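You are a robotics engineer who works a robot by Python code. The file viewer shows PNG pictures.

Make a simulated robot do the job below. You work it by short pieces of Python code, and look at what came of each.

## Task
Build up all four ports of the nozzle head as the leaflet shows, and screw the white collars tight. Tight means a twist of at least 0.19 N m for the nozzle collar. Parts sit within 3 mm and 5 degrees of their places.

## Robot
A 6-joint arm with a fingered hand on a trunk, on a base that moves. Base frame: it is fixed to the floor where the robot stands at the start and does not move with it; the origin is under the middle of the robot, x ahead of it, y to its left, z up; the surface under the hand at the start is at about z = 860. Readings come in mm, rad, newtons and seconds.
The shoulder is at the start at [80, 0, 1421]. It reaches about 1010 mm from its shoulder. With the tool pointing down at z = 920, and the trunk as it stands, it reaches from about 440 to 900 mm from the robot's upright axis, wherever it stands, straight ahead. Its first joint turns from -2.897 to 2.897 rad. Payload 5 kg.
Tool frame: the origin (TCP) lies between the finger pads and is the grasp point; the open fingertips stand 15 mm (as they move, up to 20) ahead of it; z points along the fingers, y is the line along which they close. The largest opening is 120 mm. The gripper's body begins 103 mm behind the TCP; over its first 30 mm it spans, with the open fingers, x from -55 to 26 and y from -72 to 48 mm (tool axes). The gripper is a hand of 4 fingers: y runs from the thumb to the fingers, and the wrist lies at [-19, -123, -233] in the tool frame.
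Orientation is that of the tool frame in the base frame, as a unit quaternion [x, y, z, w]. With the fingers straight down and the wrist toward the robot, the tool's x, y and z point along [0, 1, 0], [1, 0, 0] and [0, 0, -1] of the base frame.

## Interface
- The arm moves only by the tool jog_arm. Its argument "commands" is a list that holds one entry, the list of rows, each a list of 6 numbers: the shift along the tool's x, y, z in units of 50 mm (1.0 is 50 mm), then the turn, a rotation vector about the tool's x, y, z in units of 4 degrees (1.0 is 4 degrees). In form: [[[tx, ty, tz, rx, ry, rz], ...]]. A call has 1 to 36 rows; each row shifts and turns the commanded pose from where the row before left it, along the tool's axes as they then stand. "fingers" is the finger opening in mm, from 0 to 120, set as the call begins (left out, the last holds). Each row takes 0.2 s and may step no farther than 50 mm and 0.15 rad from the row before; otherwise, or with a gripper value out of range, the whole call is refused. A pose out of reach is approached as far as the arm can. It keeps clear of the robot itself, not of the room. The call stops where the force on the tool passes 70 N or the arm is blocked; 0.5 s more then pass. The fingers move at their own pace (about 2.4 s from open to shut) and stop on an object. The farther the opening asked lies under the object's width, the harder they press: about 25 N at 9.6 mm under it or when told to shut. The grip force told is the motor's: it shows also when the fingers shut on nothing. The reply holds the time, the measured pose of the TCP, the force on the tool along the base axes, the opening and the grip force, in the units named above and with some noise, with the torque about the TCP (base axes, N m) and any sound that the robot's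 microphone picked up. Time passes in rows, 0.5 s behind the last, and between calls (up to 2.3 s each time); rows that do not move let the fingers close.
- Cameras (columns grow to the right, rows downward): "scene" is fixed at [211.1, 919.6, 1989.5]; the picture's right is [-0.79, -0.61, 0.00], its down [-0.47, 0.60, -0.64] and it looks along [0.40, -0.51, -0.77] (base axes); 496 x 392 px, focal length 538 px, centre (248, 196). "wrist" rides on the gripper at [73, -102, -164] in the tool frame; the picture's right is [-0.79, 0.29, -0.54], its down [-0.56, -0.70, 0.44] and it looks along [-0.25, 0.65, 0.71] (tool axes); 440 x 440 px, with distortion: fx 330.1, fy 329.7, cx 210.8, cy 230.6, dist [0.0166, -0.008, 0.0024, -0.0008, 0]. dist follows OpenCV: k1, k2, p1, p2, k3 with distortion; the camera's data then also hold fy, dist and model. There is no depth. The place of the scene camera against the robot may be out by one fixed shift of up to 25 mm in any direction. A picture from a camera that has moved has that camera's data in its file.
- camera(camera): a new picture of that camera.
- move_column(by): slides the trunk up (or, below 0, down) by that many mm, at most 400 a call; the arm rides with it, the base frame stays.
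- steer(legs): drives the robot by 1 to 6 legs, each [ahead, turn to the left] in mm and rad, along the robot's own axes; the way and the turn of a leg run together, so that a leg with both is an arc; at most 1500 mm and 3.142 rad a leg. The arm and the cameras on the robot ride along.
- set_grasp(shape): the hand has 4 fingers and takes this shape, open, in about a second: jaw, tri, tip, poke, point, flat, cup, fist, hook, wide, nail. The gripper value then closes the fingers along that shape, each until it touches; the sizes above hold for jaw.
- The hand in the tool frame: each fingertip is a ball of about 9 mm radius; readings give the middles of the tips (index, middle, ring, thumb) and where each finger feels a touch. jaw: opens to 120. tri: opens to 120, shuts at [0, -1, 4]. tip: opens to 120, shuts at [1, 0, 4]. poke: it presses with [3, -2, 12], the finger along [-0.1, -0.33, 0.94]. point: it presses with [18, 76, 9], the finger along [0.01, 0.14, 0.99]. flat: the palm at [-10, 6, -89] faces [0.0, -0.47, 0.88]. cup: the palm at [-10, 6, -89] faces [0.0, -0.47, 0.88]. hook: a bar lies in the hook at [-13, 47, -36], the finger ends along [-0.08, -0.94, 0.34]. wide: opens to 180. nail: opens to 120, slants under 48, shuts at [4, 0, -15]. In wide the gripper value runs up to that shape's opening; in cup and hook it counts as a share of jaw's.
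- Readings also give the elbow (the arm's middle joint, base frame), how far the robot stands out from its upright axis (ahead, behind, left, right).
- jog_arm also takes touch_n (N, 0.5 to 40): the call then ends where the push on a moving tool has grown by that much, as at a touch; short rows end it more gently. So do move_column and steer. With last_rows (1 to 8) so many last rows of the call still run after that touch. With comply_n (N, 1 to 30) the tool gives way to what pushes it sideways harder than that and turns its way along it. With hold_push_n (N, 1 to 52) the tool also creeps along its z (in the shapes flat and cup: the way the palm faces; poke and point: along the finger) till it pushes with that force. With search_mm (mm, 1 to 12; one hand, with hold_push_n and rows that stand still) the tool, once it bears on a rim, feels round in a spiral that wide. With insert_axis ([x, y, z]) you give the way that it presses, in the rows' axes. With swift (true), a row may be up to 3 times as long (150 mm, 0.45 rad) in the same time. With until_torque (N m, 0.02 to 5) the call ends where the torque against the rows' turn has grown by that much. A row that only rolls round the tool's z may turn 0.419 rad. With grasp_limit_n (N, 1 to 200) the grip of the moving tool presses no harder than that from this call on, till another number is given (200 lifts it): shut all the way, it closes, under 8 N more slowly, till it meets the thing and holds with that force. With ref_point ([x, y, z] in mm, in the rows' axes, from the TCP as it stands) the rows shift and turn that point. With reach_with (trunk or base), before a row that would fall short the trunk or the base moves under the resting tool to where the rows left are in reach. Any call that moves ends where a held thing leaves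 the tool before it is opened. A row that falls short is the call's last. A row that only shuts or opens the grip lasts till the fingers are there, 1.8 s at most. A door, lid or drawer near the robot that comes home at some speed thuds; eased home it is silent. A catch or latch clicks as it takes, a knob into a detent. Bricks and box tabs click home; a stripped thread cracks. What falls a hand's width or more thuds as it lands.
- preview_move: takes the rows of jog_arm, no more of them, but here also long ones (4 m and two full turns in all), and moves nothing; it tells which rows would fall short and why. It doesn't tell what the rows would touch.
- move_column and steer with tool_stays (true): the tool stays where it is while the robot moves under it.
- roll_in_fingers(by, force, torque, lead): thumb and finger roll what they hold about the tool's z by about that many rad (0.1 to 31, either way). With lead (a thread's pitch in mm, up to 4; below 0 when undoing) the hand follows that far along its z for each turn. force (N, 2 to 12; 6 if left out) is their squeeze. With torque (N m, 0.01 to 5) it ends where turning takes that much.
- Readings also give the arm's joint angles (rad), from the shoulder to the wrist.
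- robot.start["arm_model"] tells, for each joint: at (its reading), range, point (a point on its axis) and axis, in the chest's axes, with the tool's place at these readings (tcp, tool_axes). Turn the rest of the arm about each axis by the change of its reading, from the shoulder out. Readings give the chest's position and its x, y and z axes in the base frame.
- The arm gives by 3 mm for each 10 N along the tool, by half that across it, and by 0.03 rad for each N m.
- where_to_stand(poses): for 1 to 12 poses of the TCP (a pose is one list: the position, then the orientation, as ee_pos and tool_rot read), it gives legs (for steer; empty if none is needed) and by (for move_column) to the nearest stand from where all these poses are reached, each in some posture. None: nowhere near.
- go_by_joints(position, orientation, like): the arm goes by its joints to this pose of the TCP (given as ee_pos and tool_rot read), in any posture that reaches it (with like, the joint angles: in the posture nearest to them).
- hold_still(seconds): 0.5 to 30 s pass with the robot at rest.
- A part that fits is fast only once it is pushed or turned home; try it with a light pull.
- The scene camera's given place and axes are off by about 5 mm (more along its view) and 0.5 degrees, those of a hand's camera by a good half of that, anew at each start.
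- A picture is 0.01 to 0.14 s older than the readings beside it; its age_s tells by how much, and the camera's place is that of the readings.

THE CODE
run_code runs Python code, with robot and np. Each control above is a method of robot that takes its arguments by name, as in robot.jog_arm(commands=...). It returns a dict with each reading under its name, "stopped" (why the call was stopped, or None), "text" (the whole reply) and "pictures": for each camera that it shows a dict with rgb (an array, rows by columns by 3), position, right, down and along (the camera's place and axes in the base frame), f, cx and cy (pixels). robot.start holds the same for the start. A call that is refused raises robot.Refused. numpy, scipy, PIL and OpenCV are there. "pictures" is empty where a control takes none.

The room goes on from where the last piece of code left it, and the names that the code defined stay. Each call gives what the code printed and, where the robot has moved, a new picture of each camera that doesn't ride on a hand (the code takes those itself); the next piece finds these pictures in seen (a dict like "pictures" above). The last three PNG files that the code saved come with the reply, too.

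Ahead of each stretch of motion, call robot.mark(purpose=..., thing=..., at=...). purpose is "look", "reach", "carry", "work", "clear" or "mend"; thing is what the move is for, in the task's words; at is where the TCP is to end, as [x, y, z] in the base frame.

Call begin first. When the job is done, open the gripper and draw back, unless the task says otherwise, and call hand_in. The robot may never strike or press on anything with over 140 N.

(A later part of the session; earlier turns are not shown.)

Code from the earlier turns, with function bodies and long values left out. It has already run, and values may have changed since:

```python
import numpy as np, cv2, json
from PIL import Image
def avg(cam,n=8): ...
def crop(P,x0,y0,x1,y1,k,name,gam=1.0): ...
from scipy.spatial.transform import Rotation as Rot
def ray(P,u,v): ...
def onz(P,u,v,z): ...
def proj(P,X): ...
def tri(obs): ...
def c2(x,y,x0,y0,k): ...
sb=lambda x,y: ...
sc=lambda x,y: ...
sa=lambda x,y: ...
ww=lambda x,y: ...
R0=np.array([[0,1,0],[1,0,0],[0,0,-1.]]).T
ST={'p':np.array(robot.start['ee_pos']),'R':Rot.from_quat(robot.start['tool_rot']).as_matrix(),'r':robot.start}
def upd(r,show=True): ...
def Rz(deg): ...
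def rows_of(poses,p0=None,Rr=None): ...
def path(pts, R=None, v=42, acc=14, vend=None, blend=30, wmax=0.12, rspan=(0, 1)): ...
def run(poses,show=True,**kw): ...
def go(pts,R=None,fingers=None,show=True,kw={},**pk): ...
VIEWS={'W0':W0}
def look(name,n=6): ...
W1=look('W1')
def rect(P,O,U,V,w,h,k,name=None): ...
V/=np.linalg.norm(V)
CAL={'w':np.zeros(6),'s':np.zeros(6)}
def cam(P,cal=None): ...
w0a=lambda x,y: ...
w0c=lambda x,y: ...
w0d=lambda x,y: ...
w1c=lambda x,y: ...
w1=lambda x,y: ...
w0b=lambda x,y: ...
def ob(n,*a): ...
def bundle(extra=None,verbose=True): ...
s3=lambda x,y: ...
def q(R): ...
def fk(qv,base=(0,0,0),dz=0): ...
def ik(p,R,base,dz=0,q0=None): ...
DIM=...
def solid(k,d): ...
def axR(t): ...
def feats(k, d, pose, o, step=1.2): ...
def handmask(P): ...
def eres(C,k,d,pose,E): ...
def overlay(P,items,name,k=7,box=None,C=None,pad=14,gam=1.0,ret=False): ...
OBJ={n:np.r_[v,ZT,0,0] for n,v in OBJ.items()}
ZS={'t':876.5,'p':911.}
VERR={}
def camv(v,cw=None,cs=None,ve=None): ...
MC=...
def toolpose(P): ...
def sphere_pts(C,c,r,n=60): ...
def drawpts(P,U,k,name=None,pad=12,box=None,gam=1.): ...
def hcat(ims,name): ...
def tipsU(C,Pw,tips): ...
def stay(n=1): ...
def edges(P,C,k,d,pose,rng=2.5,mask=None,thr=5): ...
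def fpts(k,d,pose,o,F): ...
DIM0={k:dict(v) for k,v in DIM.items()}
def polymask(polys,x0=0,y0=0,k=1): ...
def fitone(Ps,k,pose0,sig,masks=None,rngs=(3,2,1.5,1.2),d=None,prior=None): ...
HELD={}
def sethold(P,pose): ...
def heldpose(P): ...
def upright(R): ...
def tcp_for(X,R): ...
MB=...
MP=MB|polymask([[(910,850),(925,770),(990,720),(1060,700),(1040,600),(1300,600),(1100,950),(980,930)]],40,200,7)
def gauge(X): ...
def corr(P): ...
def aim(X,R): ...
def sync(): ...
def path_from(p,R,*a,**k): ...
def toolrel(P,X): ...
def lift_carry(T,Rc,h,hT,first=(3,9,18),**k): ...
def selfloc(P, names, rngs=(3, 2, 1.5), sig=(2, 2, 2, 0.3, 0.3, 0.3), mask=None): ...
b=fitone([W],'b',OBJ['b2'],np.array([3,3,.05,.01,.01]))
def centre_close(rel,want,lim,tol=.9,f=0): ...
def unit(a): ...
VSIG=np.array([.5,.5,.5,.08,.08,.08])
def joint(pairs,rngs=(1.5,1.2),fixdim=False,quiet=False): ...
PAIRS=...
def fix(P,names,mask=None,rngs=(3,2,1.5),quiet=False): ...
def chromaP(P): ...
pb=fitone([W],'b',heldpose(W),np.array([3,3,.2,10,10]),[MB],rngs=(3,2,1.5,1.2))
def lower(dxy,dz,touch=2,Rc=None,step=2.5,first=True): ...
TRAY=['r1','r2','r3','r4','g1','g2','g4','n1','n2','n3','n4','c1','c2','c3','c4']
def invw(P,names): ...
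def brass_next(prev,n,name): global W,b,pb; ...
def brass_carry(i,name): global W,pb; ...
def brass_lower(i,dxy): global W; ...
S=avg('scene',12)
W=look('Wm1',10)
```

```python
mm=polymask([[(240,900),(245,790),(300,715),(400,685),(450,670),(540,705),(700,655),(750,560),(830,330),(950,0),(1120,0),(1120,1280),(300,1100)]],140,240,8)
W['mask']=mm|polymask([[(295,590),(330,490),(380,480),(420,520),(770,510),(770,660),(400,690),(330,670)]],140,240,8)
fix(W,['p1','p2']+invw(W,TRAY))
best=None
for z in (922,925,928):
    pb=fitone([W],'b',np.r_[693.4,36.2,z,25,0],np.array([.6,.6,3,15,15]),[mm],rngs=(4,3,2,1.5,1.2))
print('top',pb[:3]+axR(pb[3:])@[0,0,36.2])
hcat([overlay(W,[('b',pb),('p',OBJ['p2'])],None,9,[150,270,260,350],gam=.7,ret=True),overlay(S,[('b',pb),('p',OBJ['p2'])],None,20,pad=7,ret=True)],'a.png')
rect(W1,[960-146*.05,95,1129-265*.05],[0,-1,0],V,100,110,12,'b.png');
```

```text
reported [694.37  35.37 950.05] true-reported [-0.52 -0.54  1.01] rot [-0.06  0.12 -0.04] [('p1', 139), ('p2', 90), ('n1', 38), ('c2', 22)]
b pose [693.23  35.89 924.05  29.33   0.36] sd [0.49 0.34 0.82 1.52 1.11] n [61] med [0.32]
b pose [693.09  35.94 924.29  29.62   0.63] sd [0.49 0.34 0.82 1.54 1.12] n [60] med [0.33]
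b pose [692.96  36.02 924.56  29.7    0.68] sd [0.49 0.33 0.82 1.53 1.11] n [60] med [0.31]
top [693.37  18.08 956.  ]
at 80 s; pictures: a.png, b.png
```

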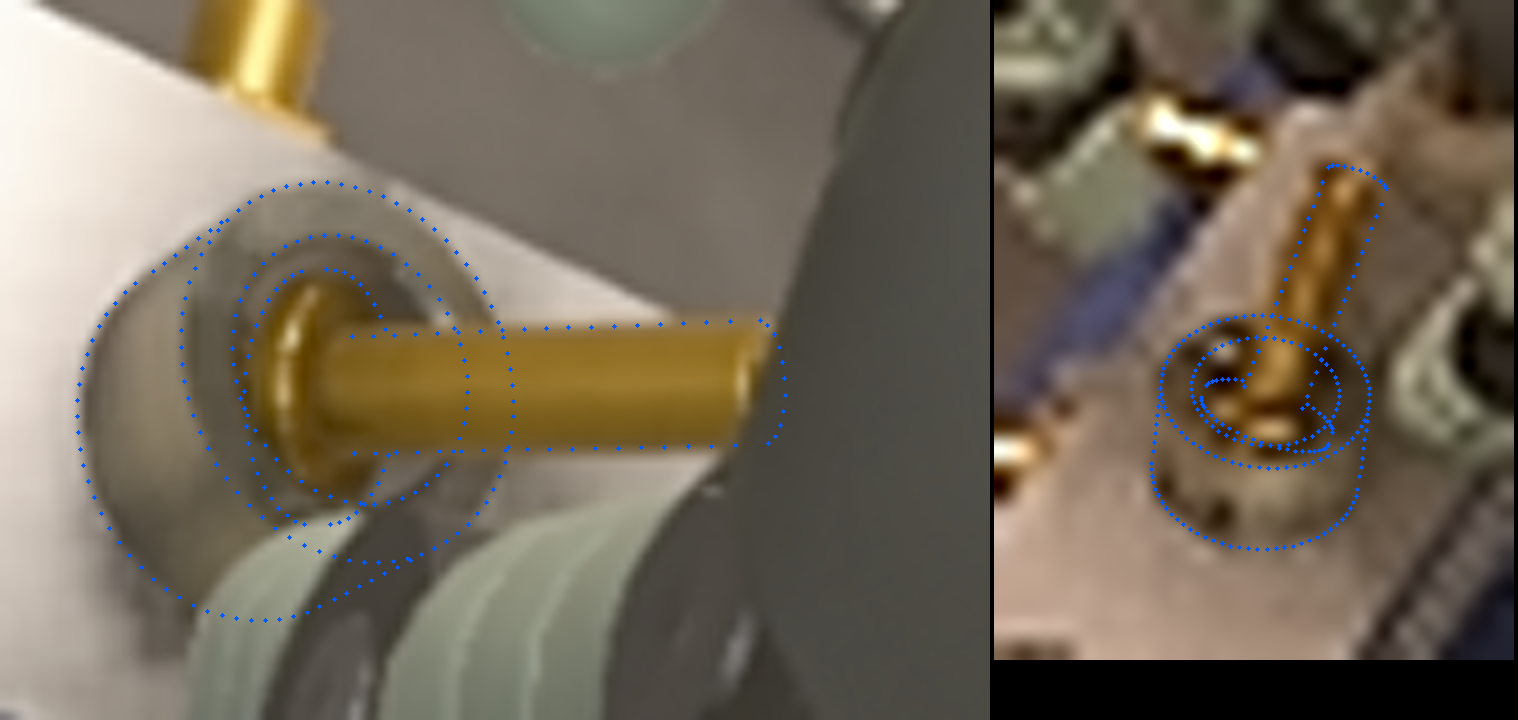

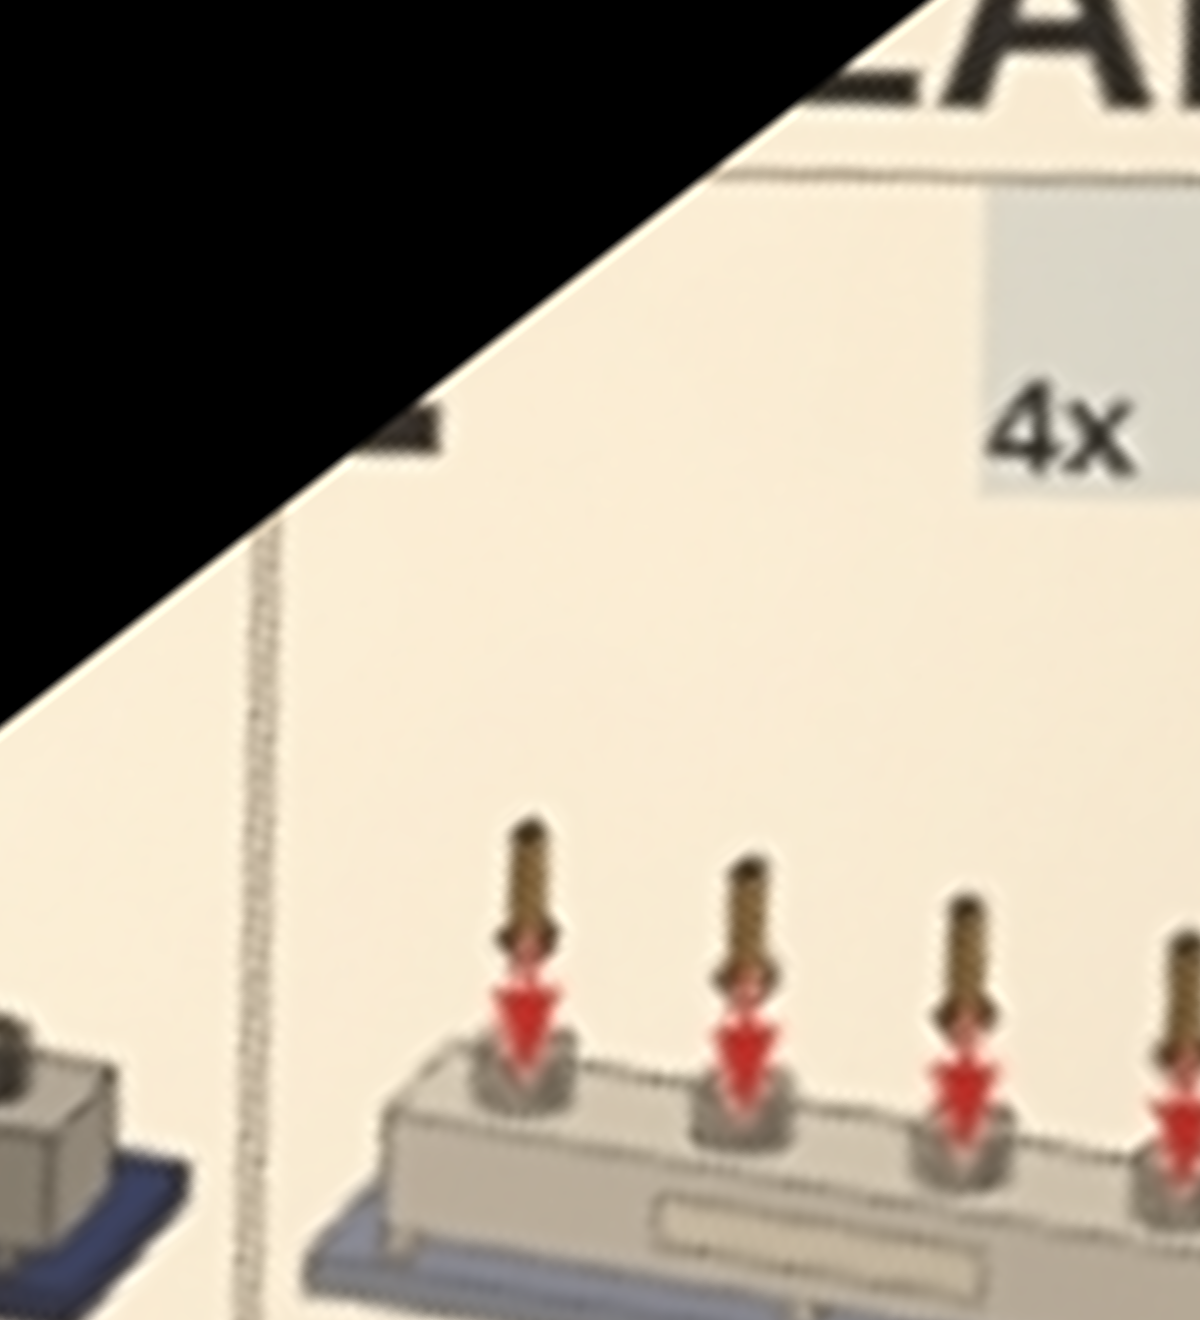

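```python
pm=np.r_[693.1,36.0,924.3,29.6,0.6]
ax=axR(pm[3:])[:,2]; Rg=axR(pm[3:])@Rot.from_euler('y',-2.5,degrees=True).as_matrix()@R0
G=pm[:3]+26*ax-Rg@np.array([1.8,-1.5,4.2]); print(G)
corr(W); print(ST['ep'])
ps=path([G+ST['ep']],Rg,v=6,acc=3,wmax=.08)
print(robot.preview_move(commands=[rows_of(ps)])['text'])
robot.mark(purpose='mend',thing='brass stem 3 in port 2',at=G.tolist())
r=run(ps,fingers=26)
W=look('Wm2',8); S=avg('scene',8)
overlay(W,[('b',pm),('p',OBJ['p2']),('p',OBJ['p1']),('p',OBJ['p3'])],'a.png',4,[0,130,330,440],gam=.7)
```

```text
[694.71  19.49 949.71]
[-0.35 -0.43 -0.56]
every row is in reach
fingertips at the last pose, as now bent (base frame): [[724.0, 21.0, 946.0], [689.0, -18.0, 993.0], [684.0, -41.0, 990.0], [665.0, 22.0, 945.0]]
t 81.8 p [694.1, 20.7, 948.7] rv [29.76 -1.72 -0.66] F [-0.7, 0.1, -0.1] M [-0.03, 0.0, 0.01] w 24.3 g 0.1 stop: None
    joints allow a turn about the tool's z of: [1.396, -0.873]
    cmd-meas [ 0.26 -1.64  0.45] [-0.17 -0.12 -0.02]
at 82 s; pictures: scene, a.png
```

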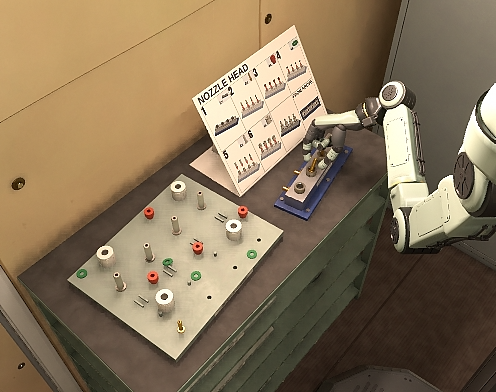

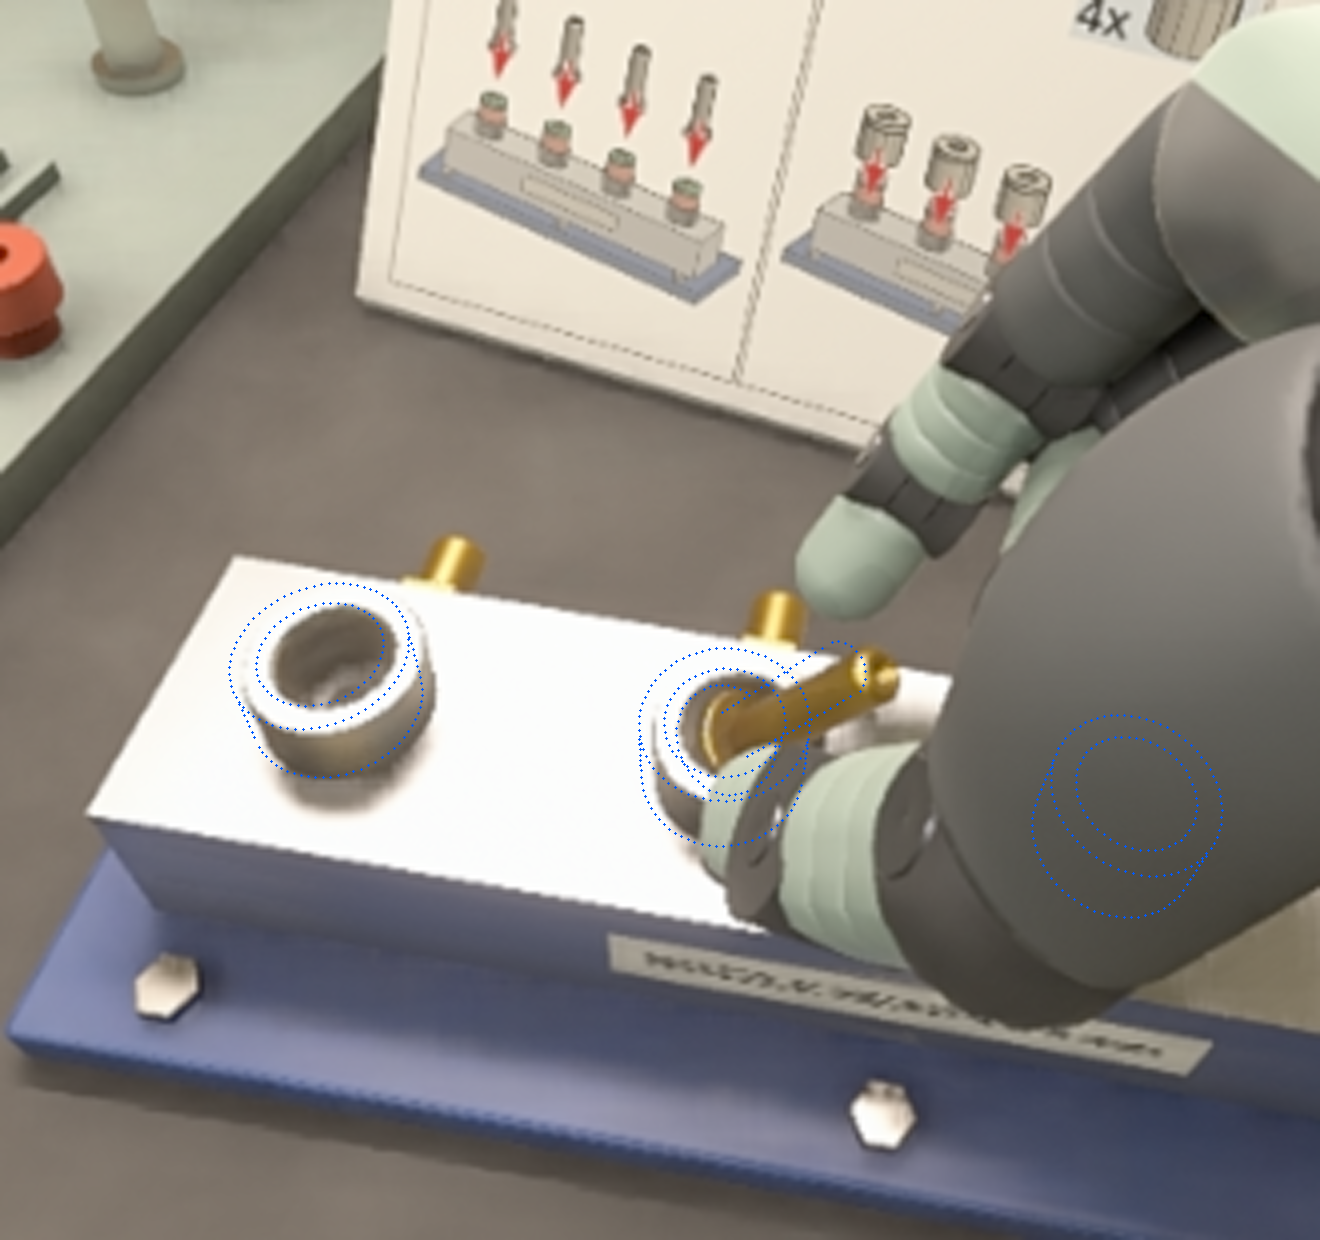

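```python
for v,P in VIEWS.items():
    if 'raw' in P:
        for k,x in P['raw'].items(): P[k]=x.copy()
Wm2=VIEWS['Wm2']
Wm2['mask']=handmask({'dist':0,'rgb':W['rgb']})|polymask([[(695,730),(715,685),(760,690),(870,640),(905,680),(890,720),(740,790),(705,770)]],0,130,4)
VERR['Wm2']=selfloc(Wm2,['p1','p2','r1','n1'],(5,4,3,2),(3,3,3,.1,.1,.1))
NEW=[('Wm2',n) for n in ['p1','p2','r1','n1']]+[('Wm1',n) for n in ['p1','p2','n1']]+[('Wb2',n) for n in ['p1','p2','n1','c3']]+[('Wgb3',n) for n in ['r3','g1','g4','n3','n4','c1','c2','c4']]
PAIRS=[p for p in PAIRS if p not in [('Wb3','p4'),('W9','b3'),('W12','b3')]]+NEW
CWS=2.5
joint(PAIRS,(2,1.5,1.2,1.2)); ZP=ZS['p']+DIM['p']['H']
print('cam offset in tool',MC@CAL['w'][:3])
```

```text
reported [694.42  19.3  949.55] true-reported [ 0.09  2.72 -0.27] rot [-0.15 -0.07 -0.04] [('p1', 162), ('p2', 61), ('r1', 61), ('n1', 141)]
CAL {'w': array([-0.64,  3.05,  3.23,  0.12,  0.03, -0.13]), 's': array([-0.46, -3.61, 14.03,  0.07, -0.24,  0.2 ])} sd [1.32 1.75 1.72 0.05 0.05 0.04] {'t': np.float64(878.5760298578689), 'p': np.float64(910.0196337860286)} [1.07 1.02]
b {'rf': 8.92, 'hf': 1.58, 'rs': 4.15, 'H': 36.33, 'rh': 2.2}
r {'r0': 8.43, 'h0': 11.29, 'r1': 12.36, 'H': 24.96, 'rh': 4.88}
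g {'r': 12.54, 'H': 2.89, 'rh': 5.0}
n {'rf': 12.38, 'hf': 5.55, 'rs': 7.88, 'H': 55.56, 'rh': 3.66}
c {'r': 19.46, 'H': 37.35, 'rh': 8.53}
p {'r': 13.97, 'H': 16.06, 'rh': 9.88}
{'b1': [686.2, 276.5], 'b2': [682.8, 376.8], 'b3': [680.8, 474.8], 'b4': [677.5, 574.7], 'c1': [745.4, 302.1], 'c2': [743.8, 551.5], 'c3': [942.7, 291.0], 'c4': [938.7, 551.4], 'g1': [672.8, 322.3], 'g2': [740.7, 452.5], 'g4': [961.1, 614.9], 'n1': [870.4, 283.7], 'n2': [866.9, 383.5], 'n3': [863.3, 483.4], 'n4': [859.6, 583.2], 'p1': [684.4, 101.8], 'p2': [693.5, 34.5], 'p3': [702.7, -32.8], 'p4': [711.8, -100.2], 'r1': [764.9, 241.6], 'r2': [782.2, 397.1], 'r3': [810.1, 523.9], 'r4': [953.9, 391.4]}
{'W0': [0.32, -0.16, -0.27, 0.05, 0.02, -0.11], 'W1': [-0.07, -0.39, 0.3, 0.05, 0.0, 0.05], 'W2': [0.08, -0.01, 0.18, -0.0, -0.01, -0.01], 'W3': [0.25, 0.02, -0.29, 0.05, 0.0, 0.01], 'W4': [0.11, 0.08, -0.49, 0.0, 0.05, 0.03], 'W6': [-0.03, -0.02, 0.12, -0.01, 0.01, 0.04], 'W7': [0.04, -0.39, -0.01, 0.03, 0.01, 0.01], 'W11': [0.09, -0.34, -0.1, 0.03, 0.02, 0.0], 'Wb3': [-0.25, 0.42, -0.06, -0.05, -0.02, 0.02], 'W9': [0.27, -0.08, -0.01, -0.0, 0.02, 0.01], 'W12': [-0.47, 0.28, 0.22, -0.0, -0.06, -0.02], 'Wm2': [-0.38, -0.28, 0.3, -0.02, 0.01, -0.02], 'Wm1': [0.46, 0.18, -0.29, -0.0, 0.02, -0.03], 'Wb2': [-0.05, 1.0, -0.28, -0.03, -0.02, -0.01], 'Wgb3': [-0.39, -0.19, 0.82, -0.07, -0.06, 0.02]}
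med res [(('S1', 'p4'), 0.31), (('W12', 'c4'), 0.31), (('Wb2', 'p2'), 0.41)]
cam offset in tool [-2.01 -0.21  4.01]
at 82 s; pictures: none, as the robot has not moved
```

```python
class Prior:
    pass
# prior on the camera offset in tool axes, from the touch points
CW0=np.array([-.9,0,1.]); CWSIG=np.array([.6,.4,3.])
import re
def joint(pairs,rngs=(1.5,1.2),fixdim=False):
    for rng in rngs:
        X={'cw':CAL['w'].copy(),'cs':CAL['s'].copy(),'zt':np.array([ZS['t']]),'zp':np.array([ZS['p']])}
        for k in DIM: X['d'+k]=np.array(list(DIM[k].values()),float)
        for v,n in pairs: X['o'+n]=OBJ[n][:2].copy(); X['v'+v]=VERR.get(v,np.zeros(6)).copy()
        off={};c=0
        for k,v in X.items(): off[k]=c; c+=len(v)
        def pose(n): return np.r_[X['o'+n],X['zp' if n[0]=='p' else 'zt'],0,0]
        def dd(k): return dict(zip(DIM[k].keys(),X['d'+k]))
        blocks=[]
        for v,n in pairs:
            E=edges(VIEWS[v],camv(v),n[0],dd(n[0]),pose(n),rng if v[0]!='S' else min(rng,1.5))
            if len(E[0])<8: continue
            keys=['cs' if v[0]=='S' else 'cw','v'+v,'d'+n[0],'o'+n,'zp' if n[0]=='p' else 'zt']
            blocks.append((keys,(lambda v=v,n=n,E=E:eres(camv(v,X['cw'],X['cs'],X['v'+v]),n[0],dd(n[0]),pose(n),E)),0.9 if v[0]!='S' else 1.3,.35,(v,n)))
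        blocks.append((['cw'],lambda:np.r_[(MC@X['cw'][:3]-CW0)/CWSIG,X['cw'][3:]/.3],1,None,None)); blocks.append((['cs'],lambda:X['cs']/[15,15,15,.5,.5,.5],1,None,None))
        for k in X:
            if k[0]=='v': blocks.append(([k],lambda k=k:X[k]/(VSIG if k[1]!='S' else 1e-3),1,None,None))
            if k[0]=='d': blocks.append(([k],lambda k=k,d0=np.array(list((DIM if fixdim else DIM0)[k[1]].values())):(X[k]-d0)/(1e-3 if fixdim else 2),1,None,None))
        ps=['op%d'%i for i in range(1,5)]
        if all(p in X for p in ps): blocks.append((ps,lambda:np.diff([X[p] for p in ps],2,axis=0).ravel()/.05,1,None,None))
        for it in range(2):
            A=np.eye(c)*1e-6; b=np.zeros(c)
            for keys,f,sg,rb,_ in blocks:
                r=f(); Jm=[]; ii=[]
                for k in keys:
                    for j in range(len(X[k])):
                        X[k][j]+=1e-3; Jm.append((f()-r)/1e-3); X[k][j]-=1e-3; ii.append(off[k]+j)
                Jm=np.array(Jm).T; w=np.ones(len(r))/sg**2/(1 if rb is None else 1+(r/(rb*rng/1.5))**2)
                A[np.ix_(ii,ii)]+=Jm.T@(Jm*w[:,None]); b[ii]-=Jm.T@(w*r)
            dx=np.linalg.solve(A,b)
            for k in X: X[k]=X[k]+dx[off[k]:off[k]+len(X[k])]
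        CAL['w'],CAL['s']=X['cw'],X['cs']; ZS['t'],ZS['p']=X['zt'][0],X['zp'][0]
        for k in DIM: DIM[k]=dd(k)
        for v,n in pairs: OBJ[n]=pose(n); VERR[v]=X['v'+v]
    sd=np.sqrt(np.diag(np.linalg.inv(A))); print('CAL',CAL,'sd',sd[:6],ZS,sd[12:14],'cam offset in tool',MC@CAL['w'][:3])
    for k in DIM: print(k,{a:round(float(b),2) for a,b in DIM[k].items()})
    print({n:OBJ[n][:2].round(1).tolist() for n in sorted({n for v,n in pairs})})
    print('med res',[(t,round(float(np.median(abs(f()))),2)) for _,f,_,_,t in blocks if t and np.median(abs(f()))>.3])
joint(PAIRS,(1.5,1.2)); ZP=ZS['p']+DIM['p']['H']; print(VERR['Wm2'],VERR['Wm1'])
def fixed(name,names,**k):
    P=dict(VIEWS[name]); P.pop('raw',None); return fix(P,names,**k)
A1=fixed('Wm1',['p1','p2','n1']); A2=fixed('Wm2',['p1','p2','n1','r1'])
hm=handmask({'dist':0,'rgb':W['rgb']})
pm=fitone([A1,A2],'b',np.r_[OBJ['p2'][:2],ZP-5.8,29.6,.5],np.array([1,1,2,10,10]),[mm,hm],rngs=(4,3,2,1.5,1.2))
ax=axR(pm[3:])[:,2]; print('pinch pt in tool',toolrel(A2,pm[:3]+26*ax),'axis',np.degrees(toolpose(A2)[1].T@ax)[:2],'floor',ZS['p']+.3)
hcat([overlay(A2,[('b',pm),('p',OBJ['p2'])],None,9,[150,270,250,360],gam=.7,ret=True),overlay(A1,[('b',pm),('p',OBJ['p2'])],None,9,[150,270,250,360],gam=.7,ret=True)],'a.png')
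drawpts(A2,tipsU(cam(A2),A2,[ST['r']['fingertips'][0],ST['r']['fingertips'][3]]),8,'b.png');
```

```text
CAL {'w': array([-1.48,  2.6 ,  3.45,  0.12,  0.03, -0.13]), 's': array([-1.  , -2.91, 14.03,  0.07, -0.25,  0.2 ])} sd [0.74 0.63 0.82 0.05 0.05 0.04] {'t': np.float64(878.1875791988912), 'p': np.float64(909.6453180779456)} [1.1  1.04] cam offset in tool [-1.15 -0.01  4.42]
b {'rf': 8.92, 'hf': 1.6, 'rs': 4.15, 'H': 36.32, 'rh': 2.2}
r {'r0': 8.43, 'h0': 11.3, 'r1': 12.36, 'H': 24.97, 'rh': 4.88}
g {'r': 12.54, 'H': 2.89, 'rh': 5.01}
n {'rf': 12.38, 'hf': 5.56, 'rs': 7.88, 'H': 55.56, 'rh': 3.66}
c {'r': 19.46, 'H': 37.35, 'rh': 8.53}
p {'r': 13.97, 'H': 16.06, 'rh': 9.88}
{'b1': [686.5, 277.3], 'b2': [683.0, 377.7], 'b3': [681.0, 475.6], 'b4': [677.6, 575.4], 'c1': [745.6, 303.0], 'c2': [744.1, 552.3], 'c3': [943.0, 291.8], 'c4': [938.9, 552.2], 'g1': [673.0, 323.2], 'g2': [740.9, 453.4], 'g4': [961.4, 615.8], 'n1': [870.7, 284.6], 'n2': [867.1, 384.4], 'n3': [863.5, 484.2], 'n4': [859.8, 584.1], 'p1': [684.6, 102.7], 'p2': [693.8, 35.3], 'p3': [702.9, -32.0], 'p4': [712.1, -99.3], 'r1': [765.1, 242.5], 'r2': [782.4, 397.9], 'r3': [810.3, 524.7], 'r4': [954.2, 392.2]}
med res [(('S1', 'p4'), 0.31), (('W12', 'c4'), 0.32), (('Wb2', 'p2'), 0.42)]
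[-0.35 -0.09  0.4  -0.04  0.02 -0.02] [ 0.48  0.19 -0.31 -0.01  0.02 -0.03]
reported [694.37  35.37 950.05] true-reported [-0.51 -0.46  1.01] rot [-0.05  0.09 -0.03] [('p1', 143), ('p2', 92), ('n1', 39)]
reported [694.42  19.3  949.55] true-reported [ 0.22  0.41 -0.45] rot [-0.06  0.    0.  ] [('p1', 162), ('p2', 62), ('n1', 139), ('r1', 60)]
b pose [694.04  34.98 919.47  33.6    2.73] sd [0.25 0.14 0.38 0.52 0.54] n [55, 51] med [0.31, 0.26]
pinch pt in tool [-3.18  0.33  7.41] axis [-3.97  4.47] floor 909.9453180779456
at 82 s; pictures: a.png, b.png
```

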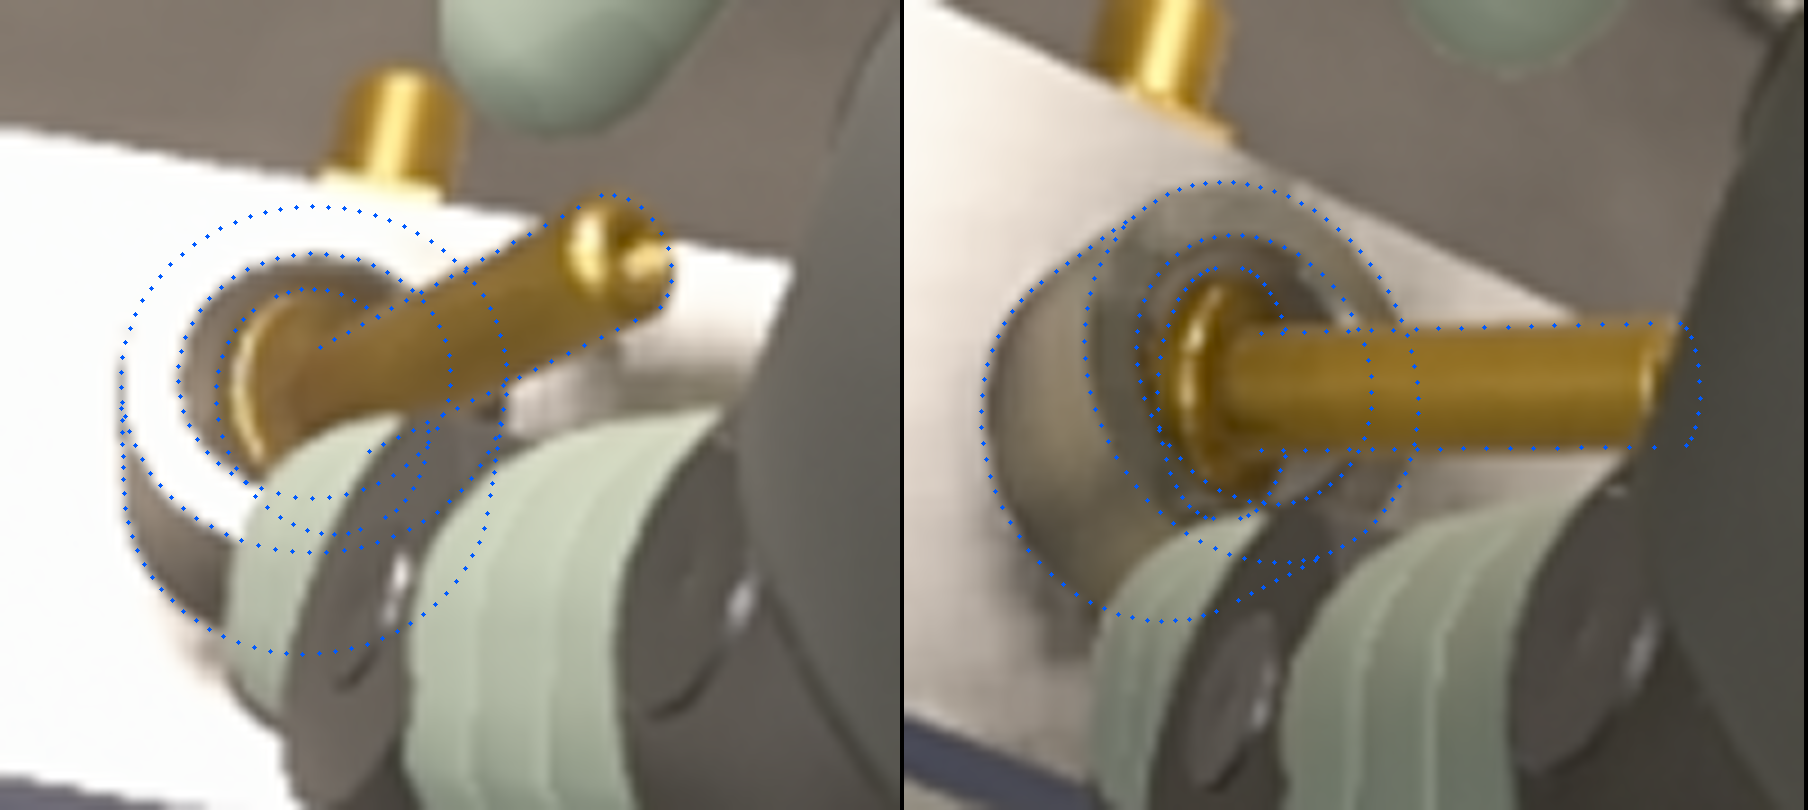

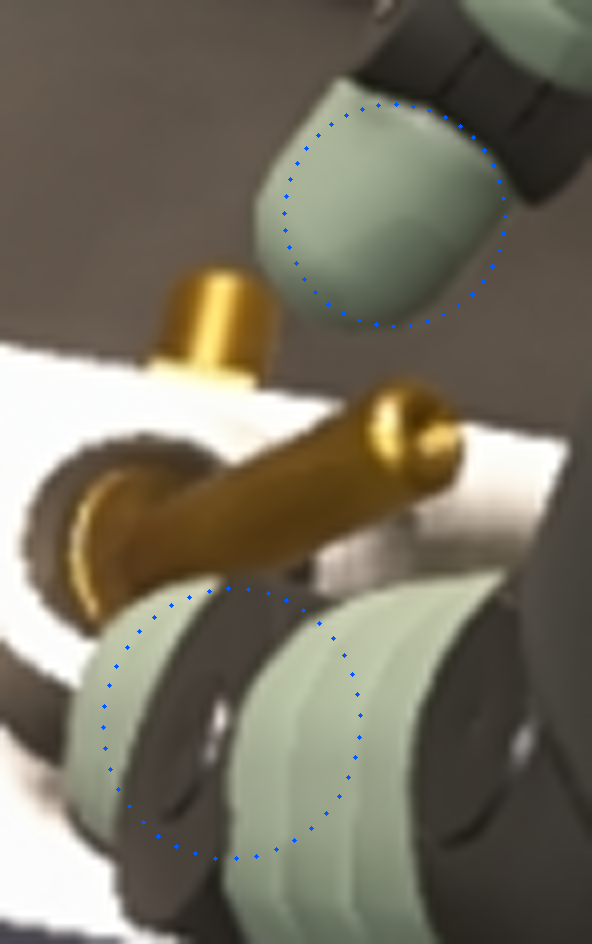

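```python
corr(A2)
Rg=axR(pm[3:])@Rot.from_euler('y',-2.5,degrees=True).as_matrix()@R0
G=pm[:3]+28*ax-Rg@np.array([1.6,-1.0,4.2]); print(G,ST['ep'])
r=go([G+ST['ep']],ST['eR']@Rg,v=4,acc=3)
W=look('Wm3',8); W['mask']=Wm2['mask']; A3=fixed('Wm3',['p1','p2','n1','r1'])
rel=toolrel(A3,pm[:3]+28*ax); print('pinch pt in tool',rel)
r=centre_close(rel,[1.6,-1],10,tol=.8)
W=look('Wm4',8); W['mask']=Wm2['mask']|MB; A4=fixed('Wm4',['p1','p2','n1','r1'])
pb=fitone([A4],'b',pm,np.array([1,1,.5,5,5]),[MB]); sethold(A4,pb); print('pinch',HELD['p']+28*HELD['a'])
hcat([overlay(A3,[('b',pm),('p',OBJ['p2'])],None,9,[150,260,250,360],gam=.7,ret=True),overlay(A4,[('b',pb),('p',OBJ['p2'])],None,9,[150,260,250,360],gam=.7,ret=True)],'a.png')
```

```text
[696.28  15.82 945.37] [-0.28 -0.64  0.05]
t 82.8 p [695.6, 15.7, 946.5] rv [33.77  0.25 -0.66] F [-0.3, -0.2, -0.6] M [0.03, -0.02, 0.03] w 24.3 g 0.1 stop: None
    joints allow a turn about the tool's z of: [1.396, -0.873]
    cmd-meas [ 0.4  -0.52 -1.08] [-0.22  0.03 -0.05]
reported [697.76  16.5  946.35] true-reported [-1.04 -0.57 -0.8 ] rot [-0.1   0.07  0.06] [('p1', 154), ('p2', 62), ('n1', 139), ('r1', 90)]
pinch pt in tool [ 1.41 -1.44  4.28]
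t 84.5 p [695.6, 15.6, 946.3] rv [33.69  0.16 -0.66] F [-0.2, -0.1, 0.3] M [-0.03, -0.01, 0.01] w 4.3 g 4.7 stop: None
    mean force: [0.18, 0.04, 0.19] | touch: [[1.5, 2.5, 5.5], -, -, [-0.7, -6.9, 2.5]] | joints allow a turn about the tool's z of: [1.396, -0.873]
    cmd-meas [ 0.4  -0.42 -0.88] [-0.14  0.11 -0.03]
reported [696.18  15.86 945.72] true-reported [ 0.44 -0.24 -0.12] rot [-0.15 -0.09  0.03] [('p1', 148), ('p2', 67), ('n1', 139), ('r1', 87)]
b pose [694.49  35.01 919.52  35.86  -1.41] sd [0.31 0.23 0.48 0.65 0.58] n [43] med [0.21]
held [ 1.78 -2.24 32.45] axis deg [-2.42 -1.15]
pinch [ 0.6  -2.8   4.48]
at 84 s; pictures: scene, a.png
```

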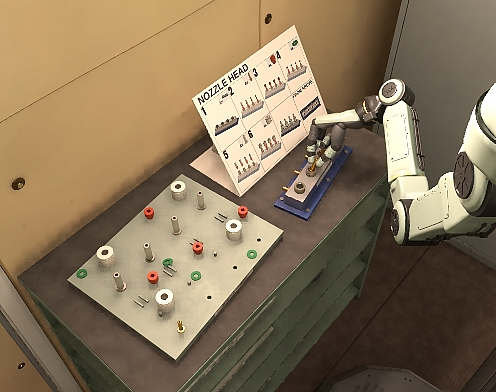

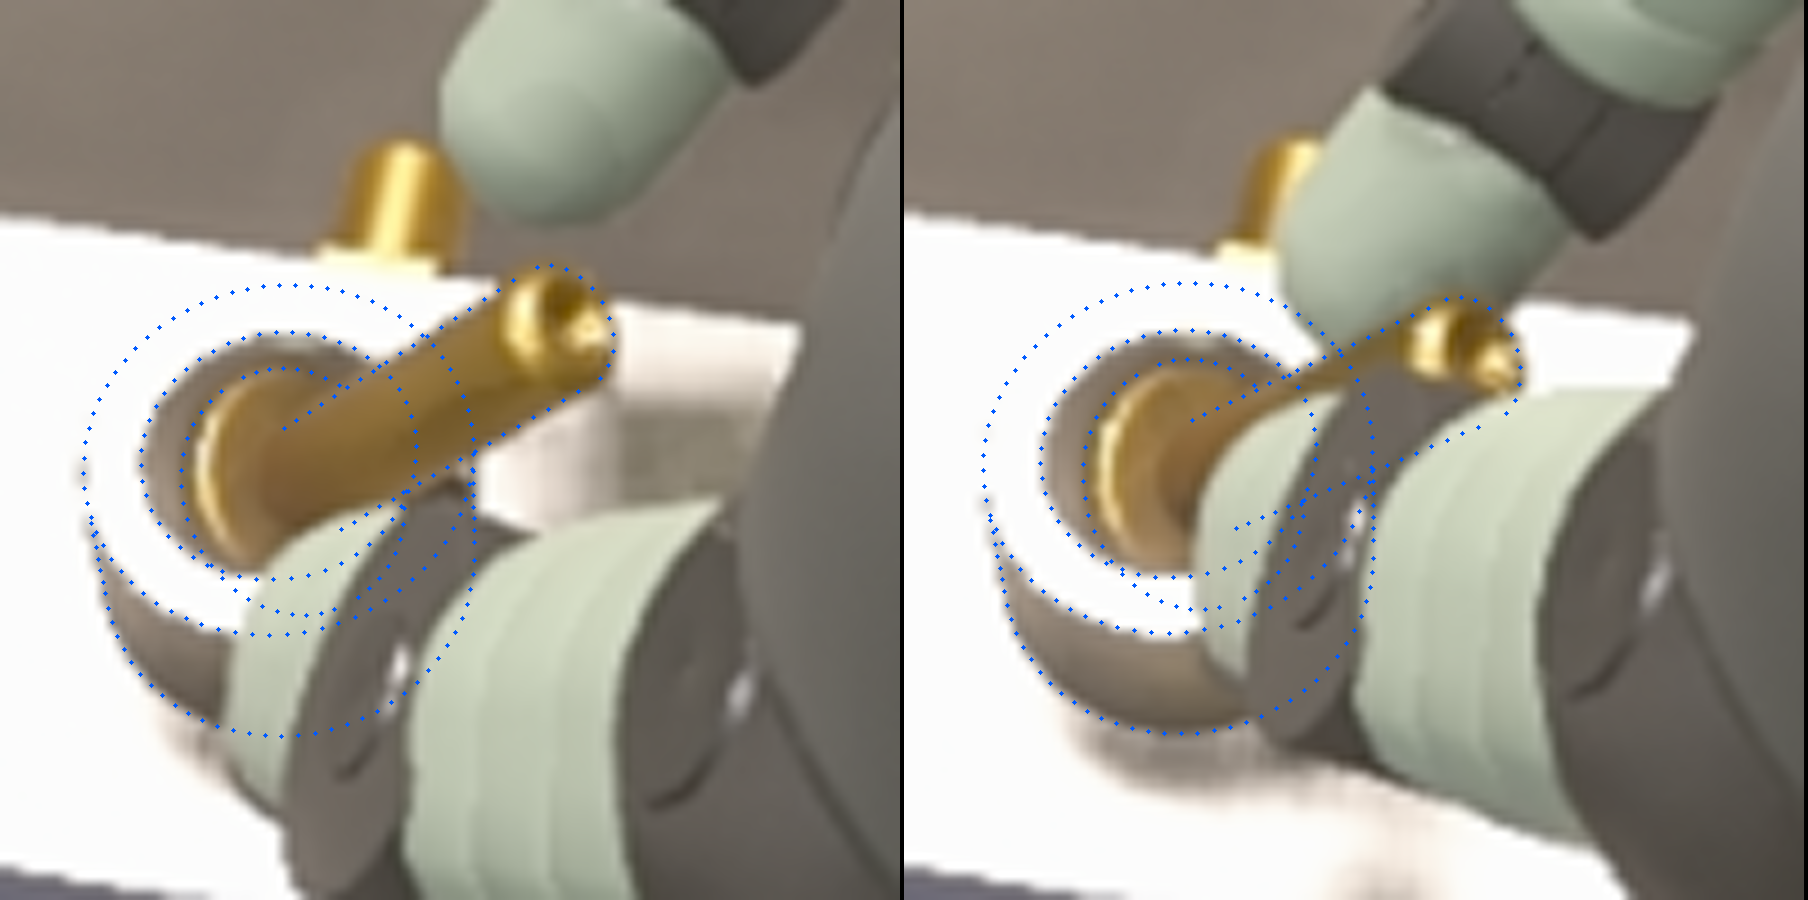

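```python
corr(A4)
p0,Ra=toolpose(A4); F0=p0+Ra@HELD['p']
a0=HELD['a'].copy(); HELD['a']=unit([-.03,.02,-1]); Rt=upright(R0); HELD['a']=a0
F1=np.r_[OBJ['p2'][:2],ZP+2.5]; rv=Rot.from_matrix(Rt@Ra.T).as_rotvec()
sm=lambda t:(lambda u:u*u*(3-2*u))(np.clip(t,0,1))
poses=[]
for t in np.linspace(0,1,13)[1:]:
    Rr=Rot.from_rotvec(rv*sm((t-.08)/.92)).as_matrix()@Ra; F=F0+(F1-F0)*sm(t/.6)
    poses.append((F-Rr@HELD['p']+ST['ep'],ST['eR']@Rr))
r=run(poses)
W=look('Wm5',8); W['mask']=MP; W=fixed('Wm5',['p1','p2','n1','c3'])
pb=fitone([W],'b',heldpose(W),np.array([3,3,.2,10,10]),[MB],rngs=(3,2,1.5,1.2)); sethold(W,pb); print('pinch',HELD['p']+28*HELD['a'])
def stub(pb,i): 
    s=pb[:3]-9.5*axR(pb[3:])[:,2]; print('flange off',pb[:2]-OBJ['p%d'%i][:2],'stub off',s[:2]-OBJ['p%d'%i][:2]); return s
stub(pb,2)
hcat([overlay(W,[('b',pb),('p',OBJ['p2'])],None,10,[145,265,240,355],gam=.7,ret=True),overlay(chromaP(W),[('b',pb)],None,9,[145,265,240,355],C=cam(W),ret=True)],'a.png')
```

```text
t 87.1 p [695.9, 34.7, 960.5] rv [-1.7  -0.73  0.32] F [-0.6, -0.8, 0.6] M [-0.01, -0.02, 0.01] w 4.1 g 4.8 stop: None
    touch: [[1.7, 1.5, 5.3], -, -, [-0.1, -7.2, 3.7]] | joints allow a turn about the tool's z of: [1.745, -0.873]
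    cmd-meas [-1.15 -0.6   0.05] [ 0.08 -0.22 -0.29]
reported [695.02  35.06 960.1 ] true-reported [ 0.3  -0.34  0.63] rot [ 0.03 -0.18  0.2 ] [('p1', 145), ('p2', 115), ('n1', 36), ('c3', 44)]
b pose [692.19  36.27 928.2    1.31   1.17] sd [0.2  0.23 0.2  0.6  0.53] n [51] med [0.27]
held [ 2.47 -3.73 32.4 ] axis deg [-2.92  2.2 ]
pinch [ 1.05 -2.66  4.46]
flange off [-1.59  0.93] stub off [-1.78  1.15]
at 87 s; pictures: scene, a.png
```

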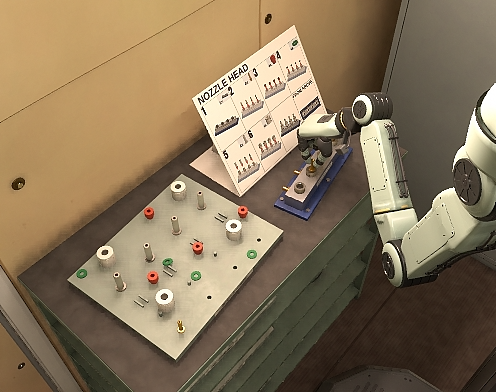

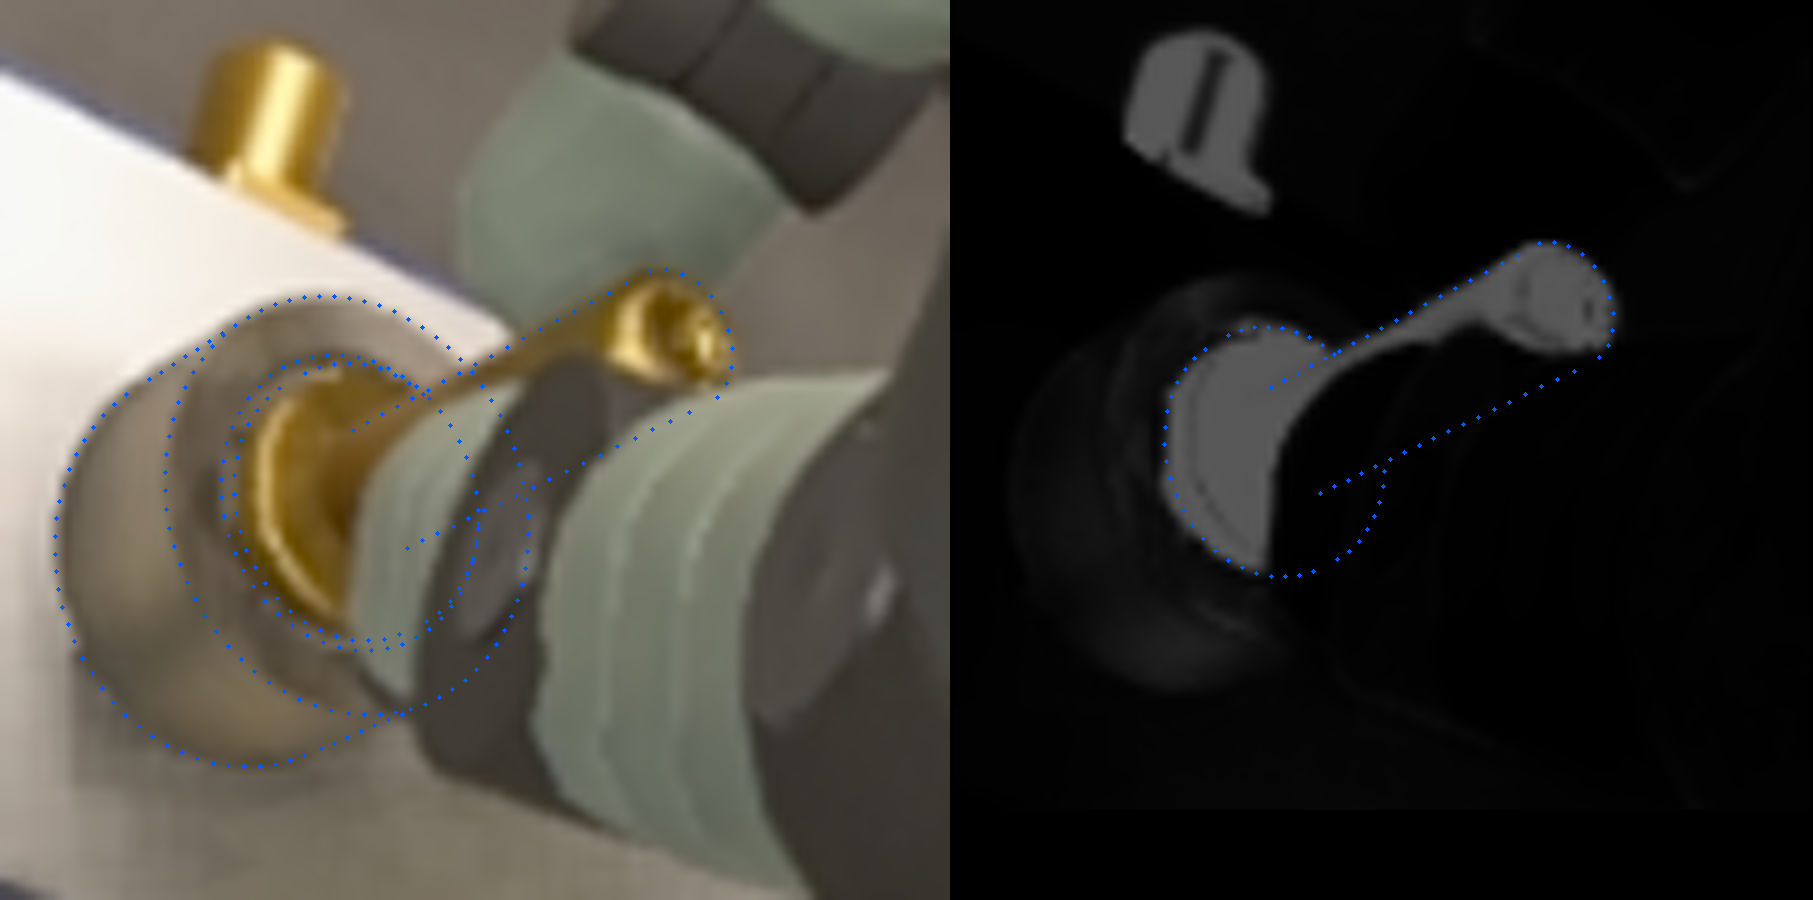

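```python
ZF=ZS['p']+.2
def brass_lower(i,dxy):
    global W
    r=lower(dxy,pb[2]-(ZF-.5),touch=1.6,step=2)
    if r['stopped']: sync()
    W=look('tmp'); W['mask']=MP; fix(W,['p%d'%j for j in (i-1,i) if j>=1]+invw(W,TRAY)); h=heldpose(W); print(h)
    overlay(W,[('b',h),('p',OBJ['p%d'%i])],'c.png',8,[140,260,250,350],gam=.7)
    return h[2]<ZF+1.5 and not (r['stopped'] and 'left' in r['stopped'])
print(brass_lower(2,[1.5,-.9]))
```

```text
t 90.3 p [696.6, 33.5, 941.7] rv [-1.54 -0.73  0.16] F [0.1, -0.3, -0.3] M [0.0, -0.01, -0.01] w 4.0 g 5.3 stop: stopped in row 12: the force on the tool changed by as much as was asked; the commanded pose now lies on the row's line, as far along as the tool got
    touch: [[1.3, 2.1, 5.3], -, -, [-0.2, -6.8, 2.6]] | joints allow a turn about the tool's z of: [1.92, -1.047] | stopped in row 12: the force on the tool changed by as much as was asked; the commanded pose now lies on the row's line, as far along as the tool got
    cmd-meas [-0.35 -0.3  -0.01] [-0.08 -0.22 -0.13]
reported [697.5   34.41 942.84] true-reported [-0.28 -0.39 -0.34] rot [-0.01 -0.01 -0.04] [('p1', 143), ('p2', 65)]
[693.94  35.53 909.98   1.23   1.39]
True
at 90 s; pictures: scene, c.png
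```

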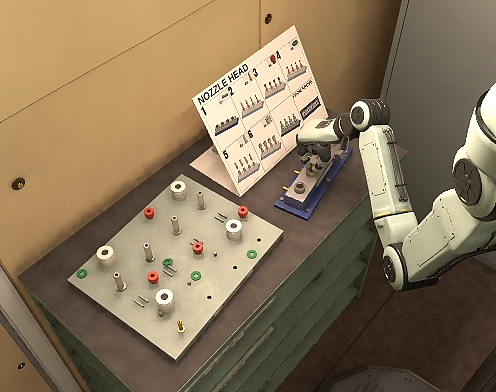

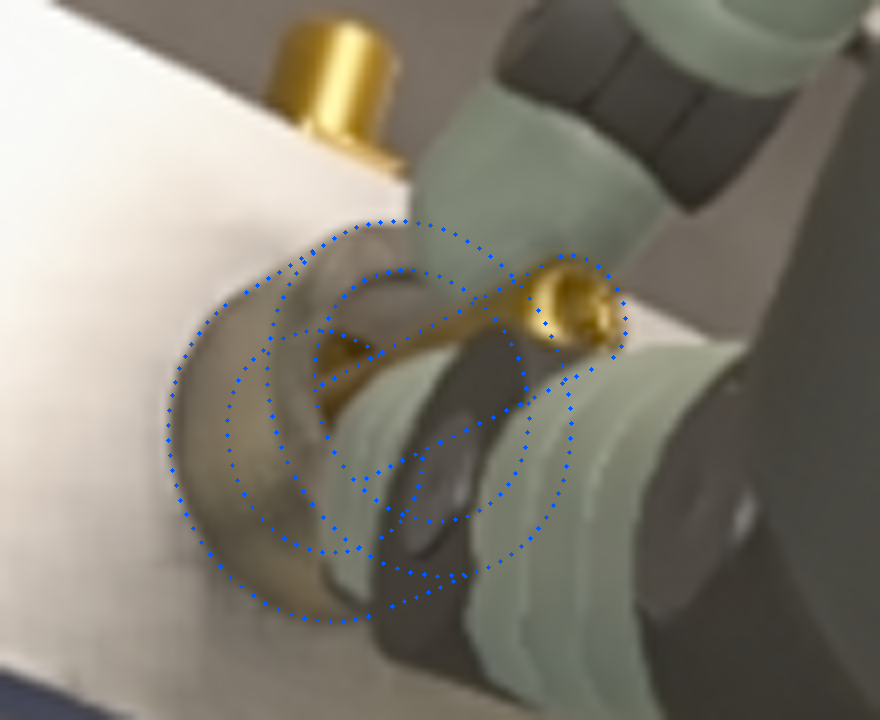

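```python
OBJ['b4'][:3]=[676.3,577.3,ZS['t']]
def brass_next(prev,n,name):
    global W,pb,b
    robot.mark(purpose='clear',thing=prev,at=(ST['cp']+[0,0,45]).tolist())
    r=run(stay(1),fingers=24)
    G=np.r_[OBJ[n][:2]+[1.5,-1.6],ZS['t']+32.2]
    robot.mark(purpose='reach',thing=name,at=G.tolist())
    p=ST['cp'].copy()
    r=go([p+[0,0,55],G+[0,0,80],G],R0,blend=40,acc=10,rspan=(.1,.8))
    W=look('Wg'+n); fix(W,invw(W,TRAY))
    b=fitone([W],'b',OBJ[n],np.array([3,3,.05,.01,.01])); rel=toolrel(W,b[:3]+[0,0,28]); print(toolpose(W)[0],'in tool',rel)
    a=overlay(W,[('b',b)],None,8,[160,260,240,360],gam=.7,ret=True); Image.fromarray(a).save('a.png')
    assert np.linalg.norm(rel[:2]-[1.6,-1.5])<3.5
    r=centre_close(rel,[1.7,-1.5],10,tol=.9)
    W=look('Wh'+n); fix(W,invw(W,TRAY)); pb=fitone([W],'b',b+[0,0,.3,0,2],np.array([2,2,.2,10,10]),[MB]); sethold(W,pb)
    hcat([a,overlay(W,[('b',pb)],None,8,[160,260,240,360],gam=.7,ret=True)],'a.png')
brass_next('brass stem 3 in port 2','b4','brass stem 4')
S=avg('scene',8)
for i in range(1,5): OBJ['B%d'%i]=np.r_[OBJ['p%d'%i][:2],ZF,0,0]
overlay(S,[('b',OBJ['B%d'%i]) for i in (2,3,4)],'b.png',14,pad=8)
```

```text
t 92.0 p [696.7, 33.4, 941.4] rv [-1.54 -0.73  0.16] F [0.2, 0.1, -0.7] M [-0.01, 0.0, -0.01] w 23.9 g 0.1 stop: None
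    mean force: [0.03, 0.12, 0.26] | joints allow a turn about the tool's z of: [1.92, -1.047]
    cmd-meas [-0.1  0.1  0.3] [0. 0. 0.]
t 96.4 p [679.0, 575.8, 910.4] rv [ 0.   -0.32 -0.16] F [0.1, 0.0, -0.1] M [-0.01, -0.03, -0.04] w 23.8 g 0.1 stop: None
    joints allow a turn about the tool's z of: [0.873, -2.269]
    cmd-meas [-1.2  -0.1  -0.01] [-0.    0.32  0.16]
reported [678.56 575.3  910.56] true-reported [-0.08  0.27  0.06] rot [ 0.03  0.08 -0.02] [('g4', 85), ('n4', 135), ('c4', 210)]
b pose [675.73 576.95 878.19  -0.     0.  ] sd [0.13 0.1  0.05 0.01 0.01] n [53] med [0.1]
[678.47 575.57 910.61] in tool [ 1.38 -2.77  4.41]
t 98.1 p [679.0, 575.6, 910.6] rv [ 0.08 -0.41 -0.16] F [0.1, -0.2, 0.2] M [0.01, 0.0, -0.01] w 2.4 g 10.2 stop: None
    mean force: [0.21, -0.04, 0.16] | touch: [[1.2, 2.9, 5.3], -, -, [-1.1, -6.1, 1.9]] | joints allow a turn about the tool's z of: [0.873, -2.269]
    cmd-meas [-1.2   0.1  -0.21] [-0.08  0.41  0.16]
reported [678.45 575.17 910.68] true-reported [-0.06  0.33  0.24] rot [ 0.04  0.05 -0.03] [('g4', 83), ('n4', 136), ('c4', 207)]
b pose [676.32 576.57 878.49   1.37   1.39] sd [0.18 0.17 0.2  0.48 0.51] n [48] med [0.09]
held [ 1.13 -2.26 32.41] axis deg [-1.49  1.72]
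at 98 s; pictures: scene, a.png, b.png
```

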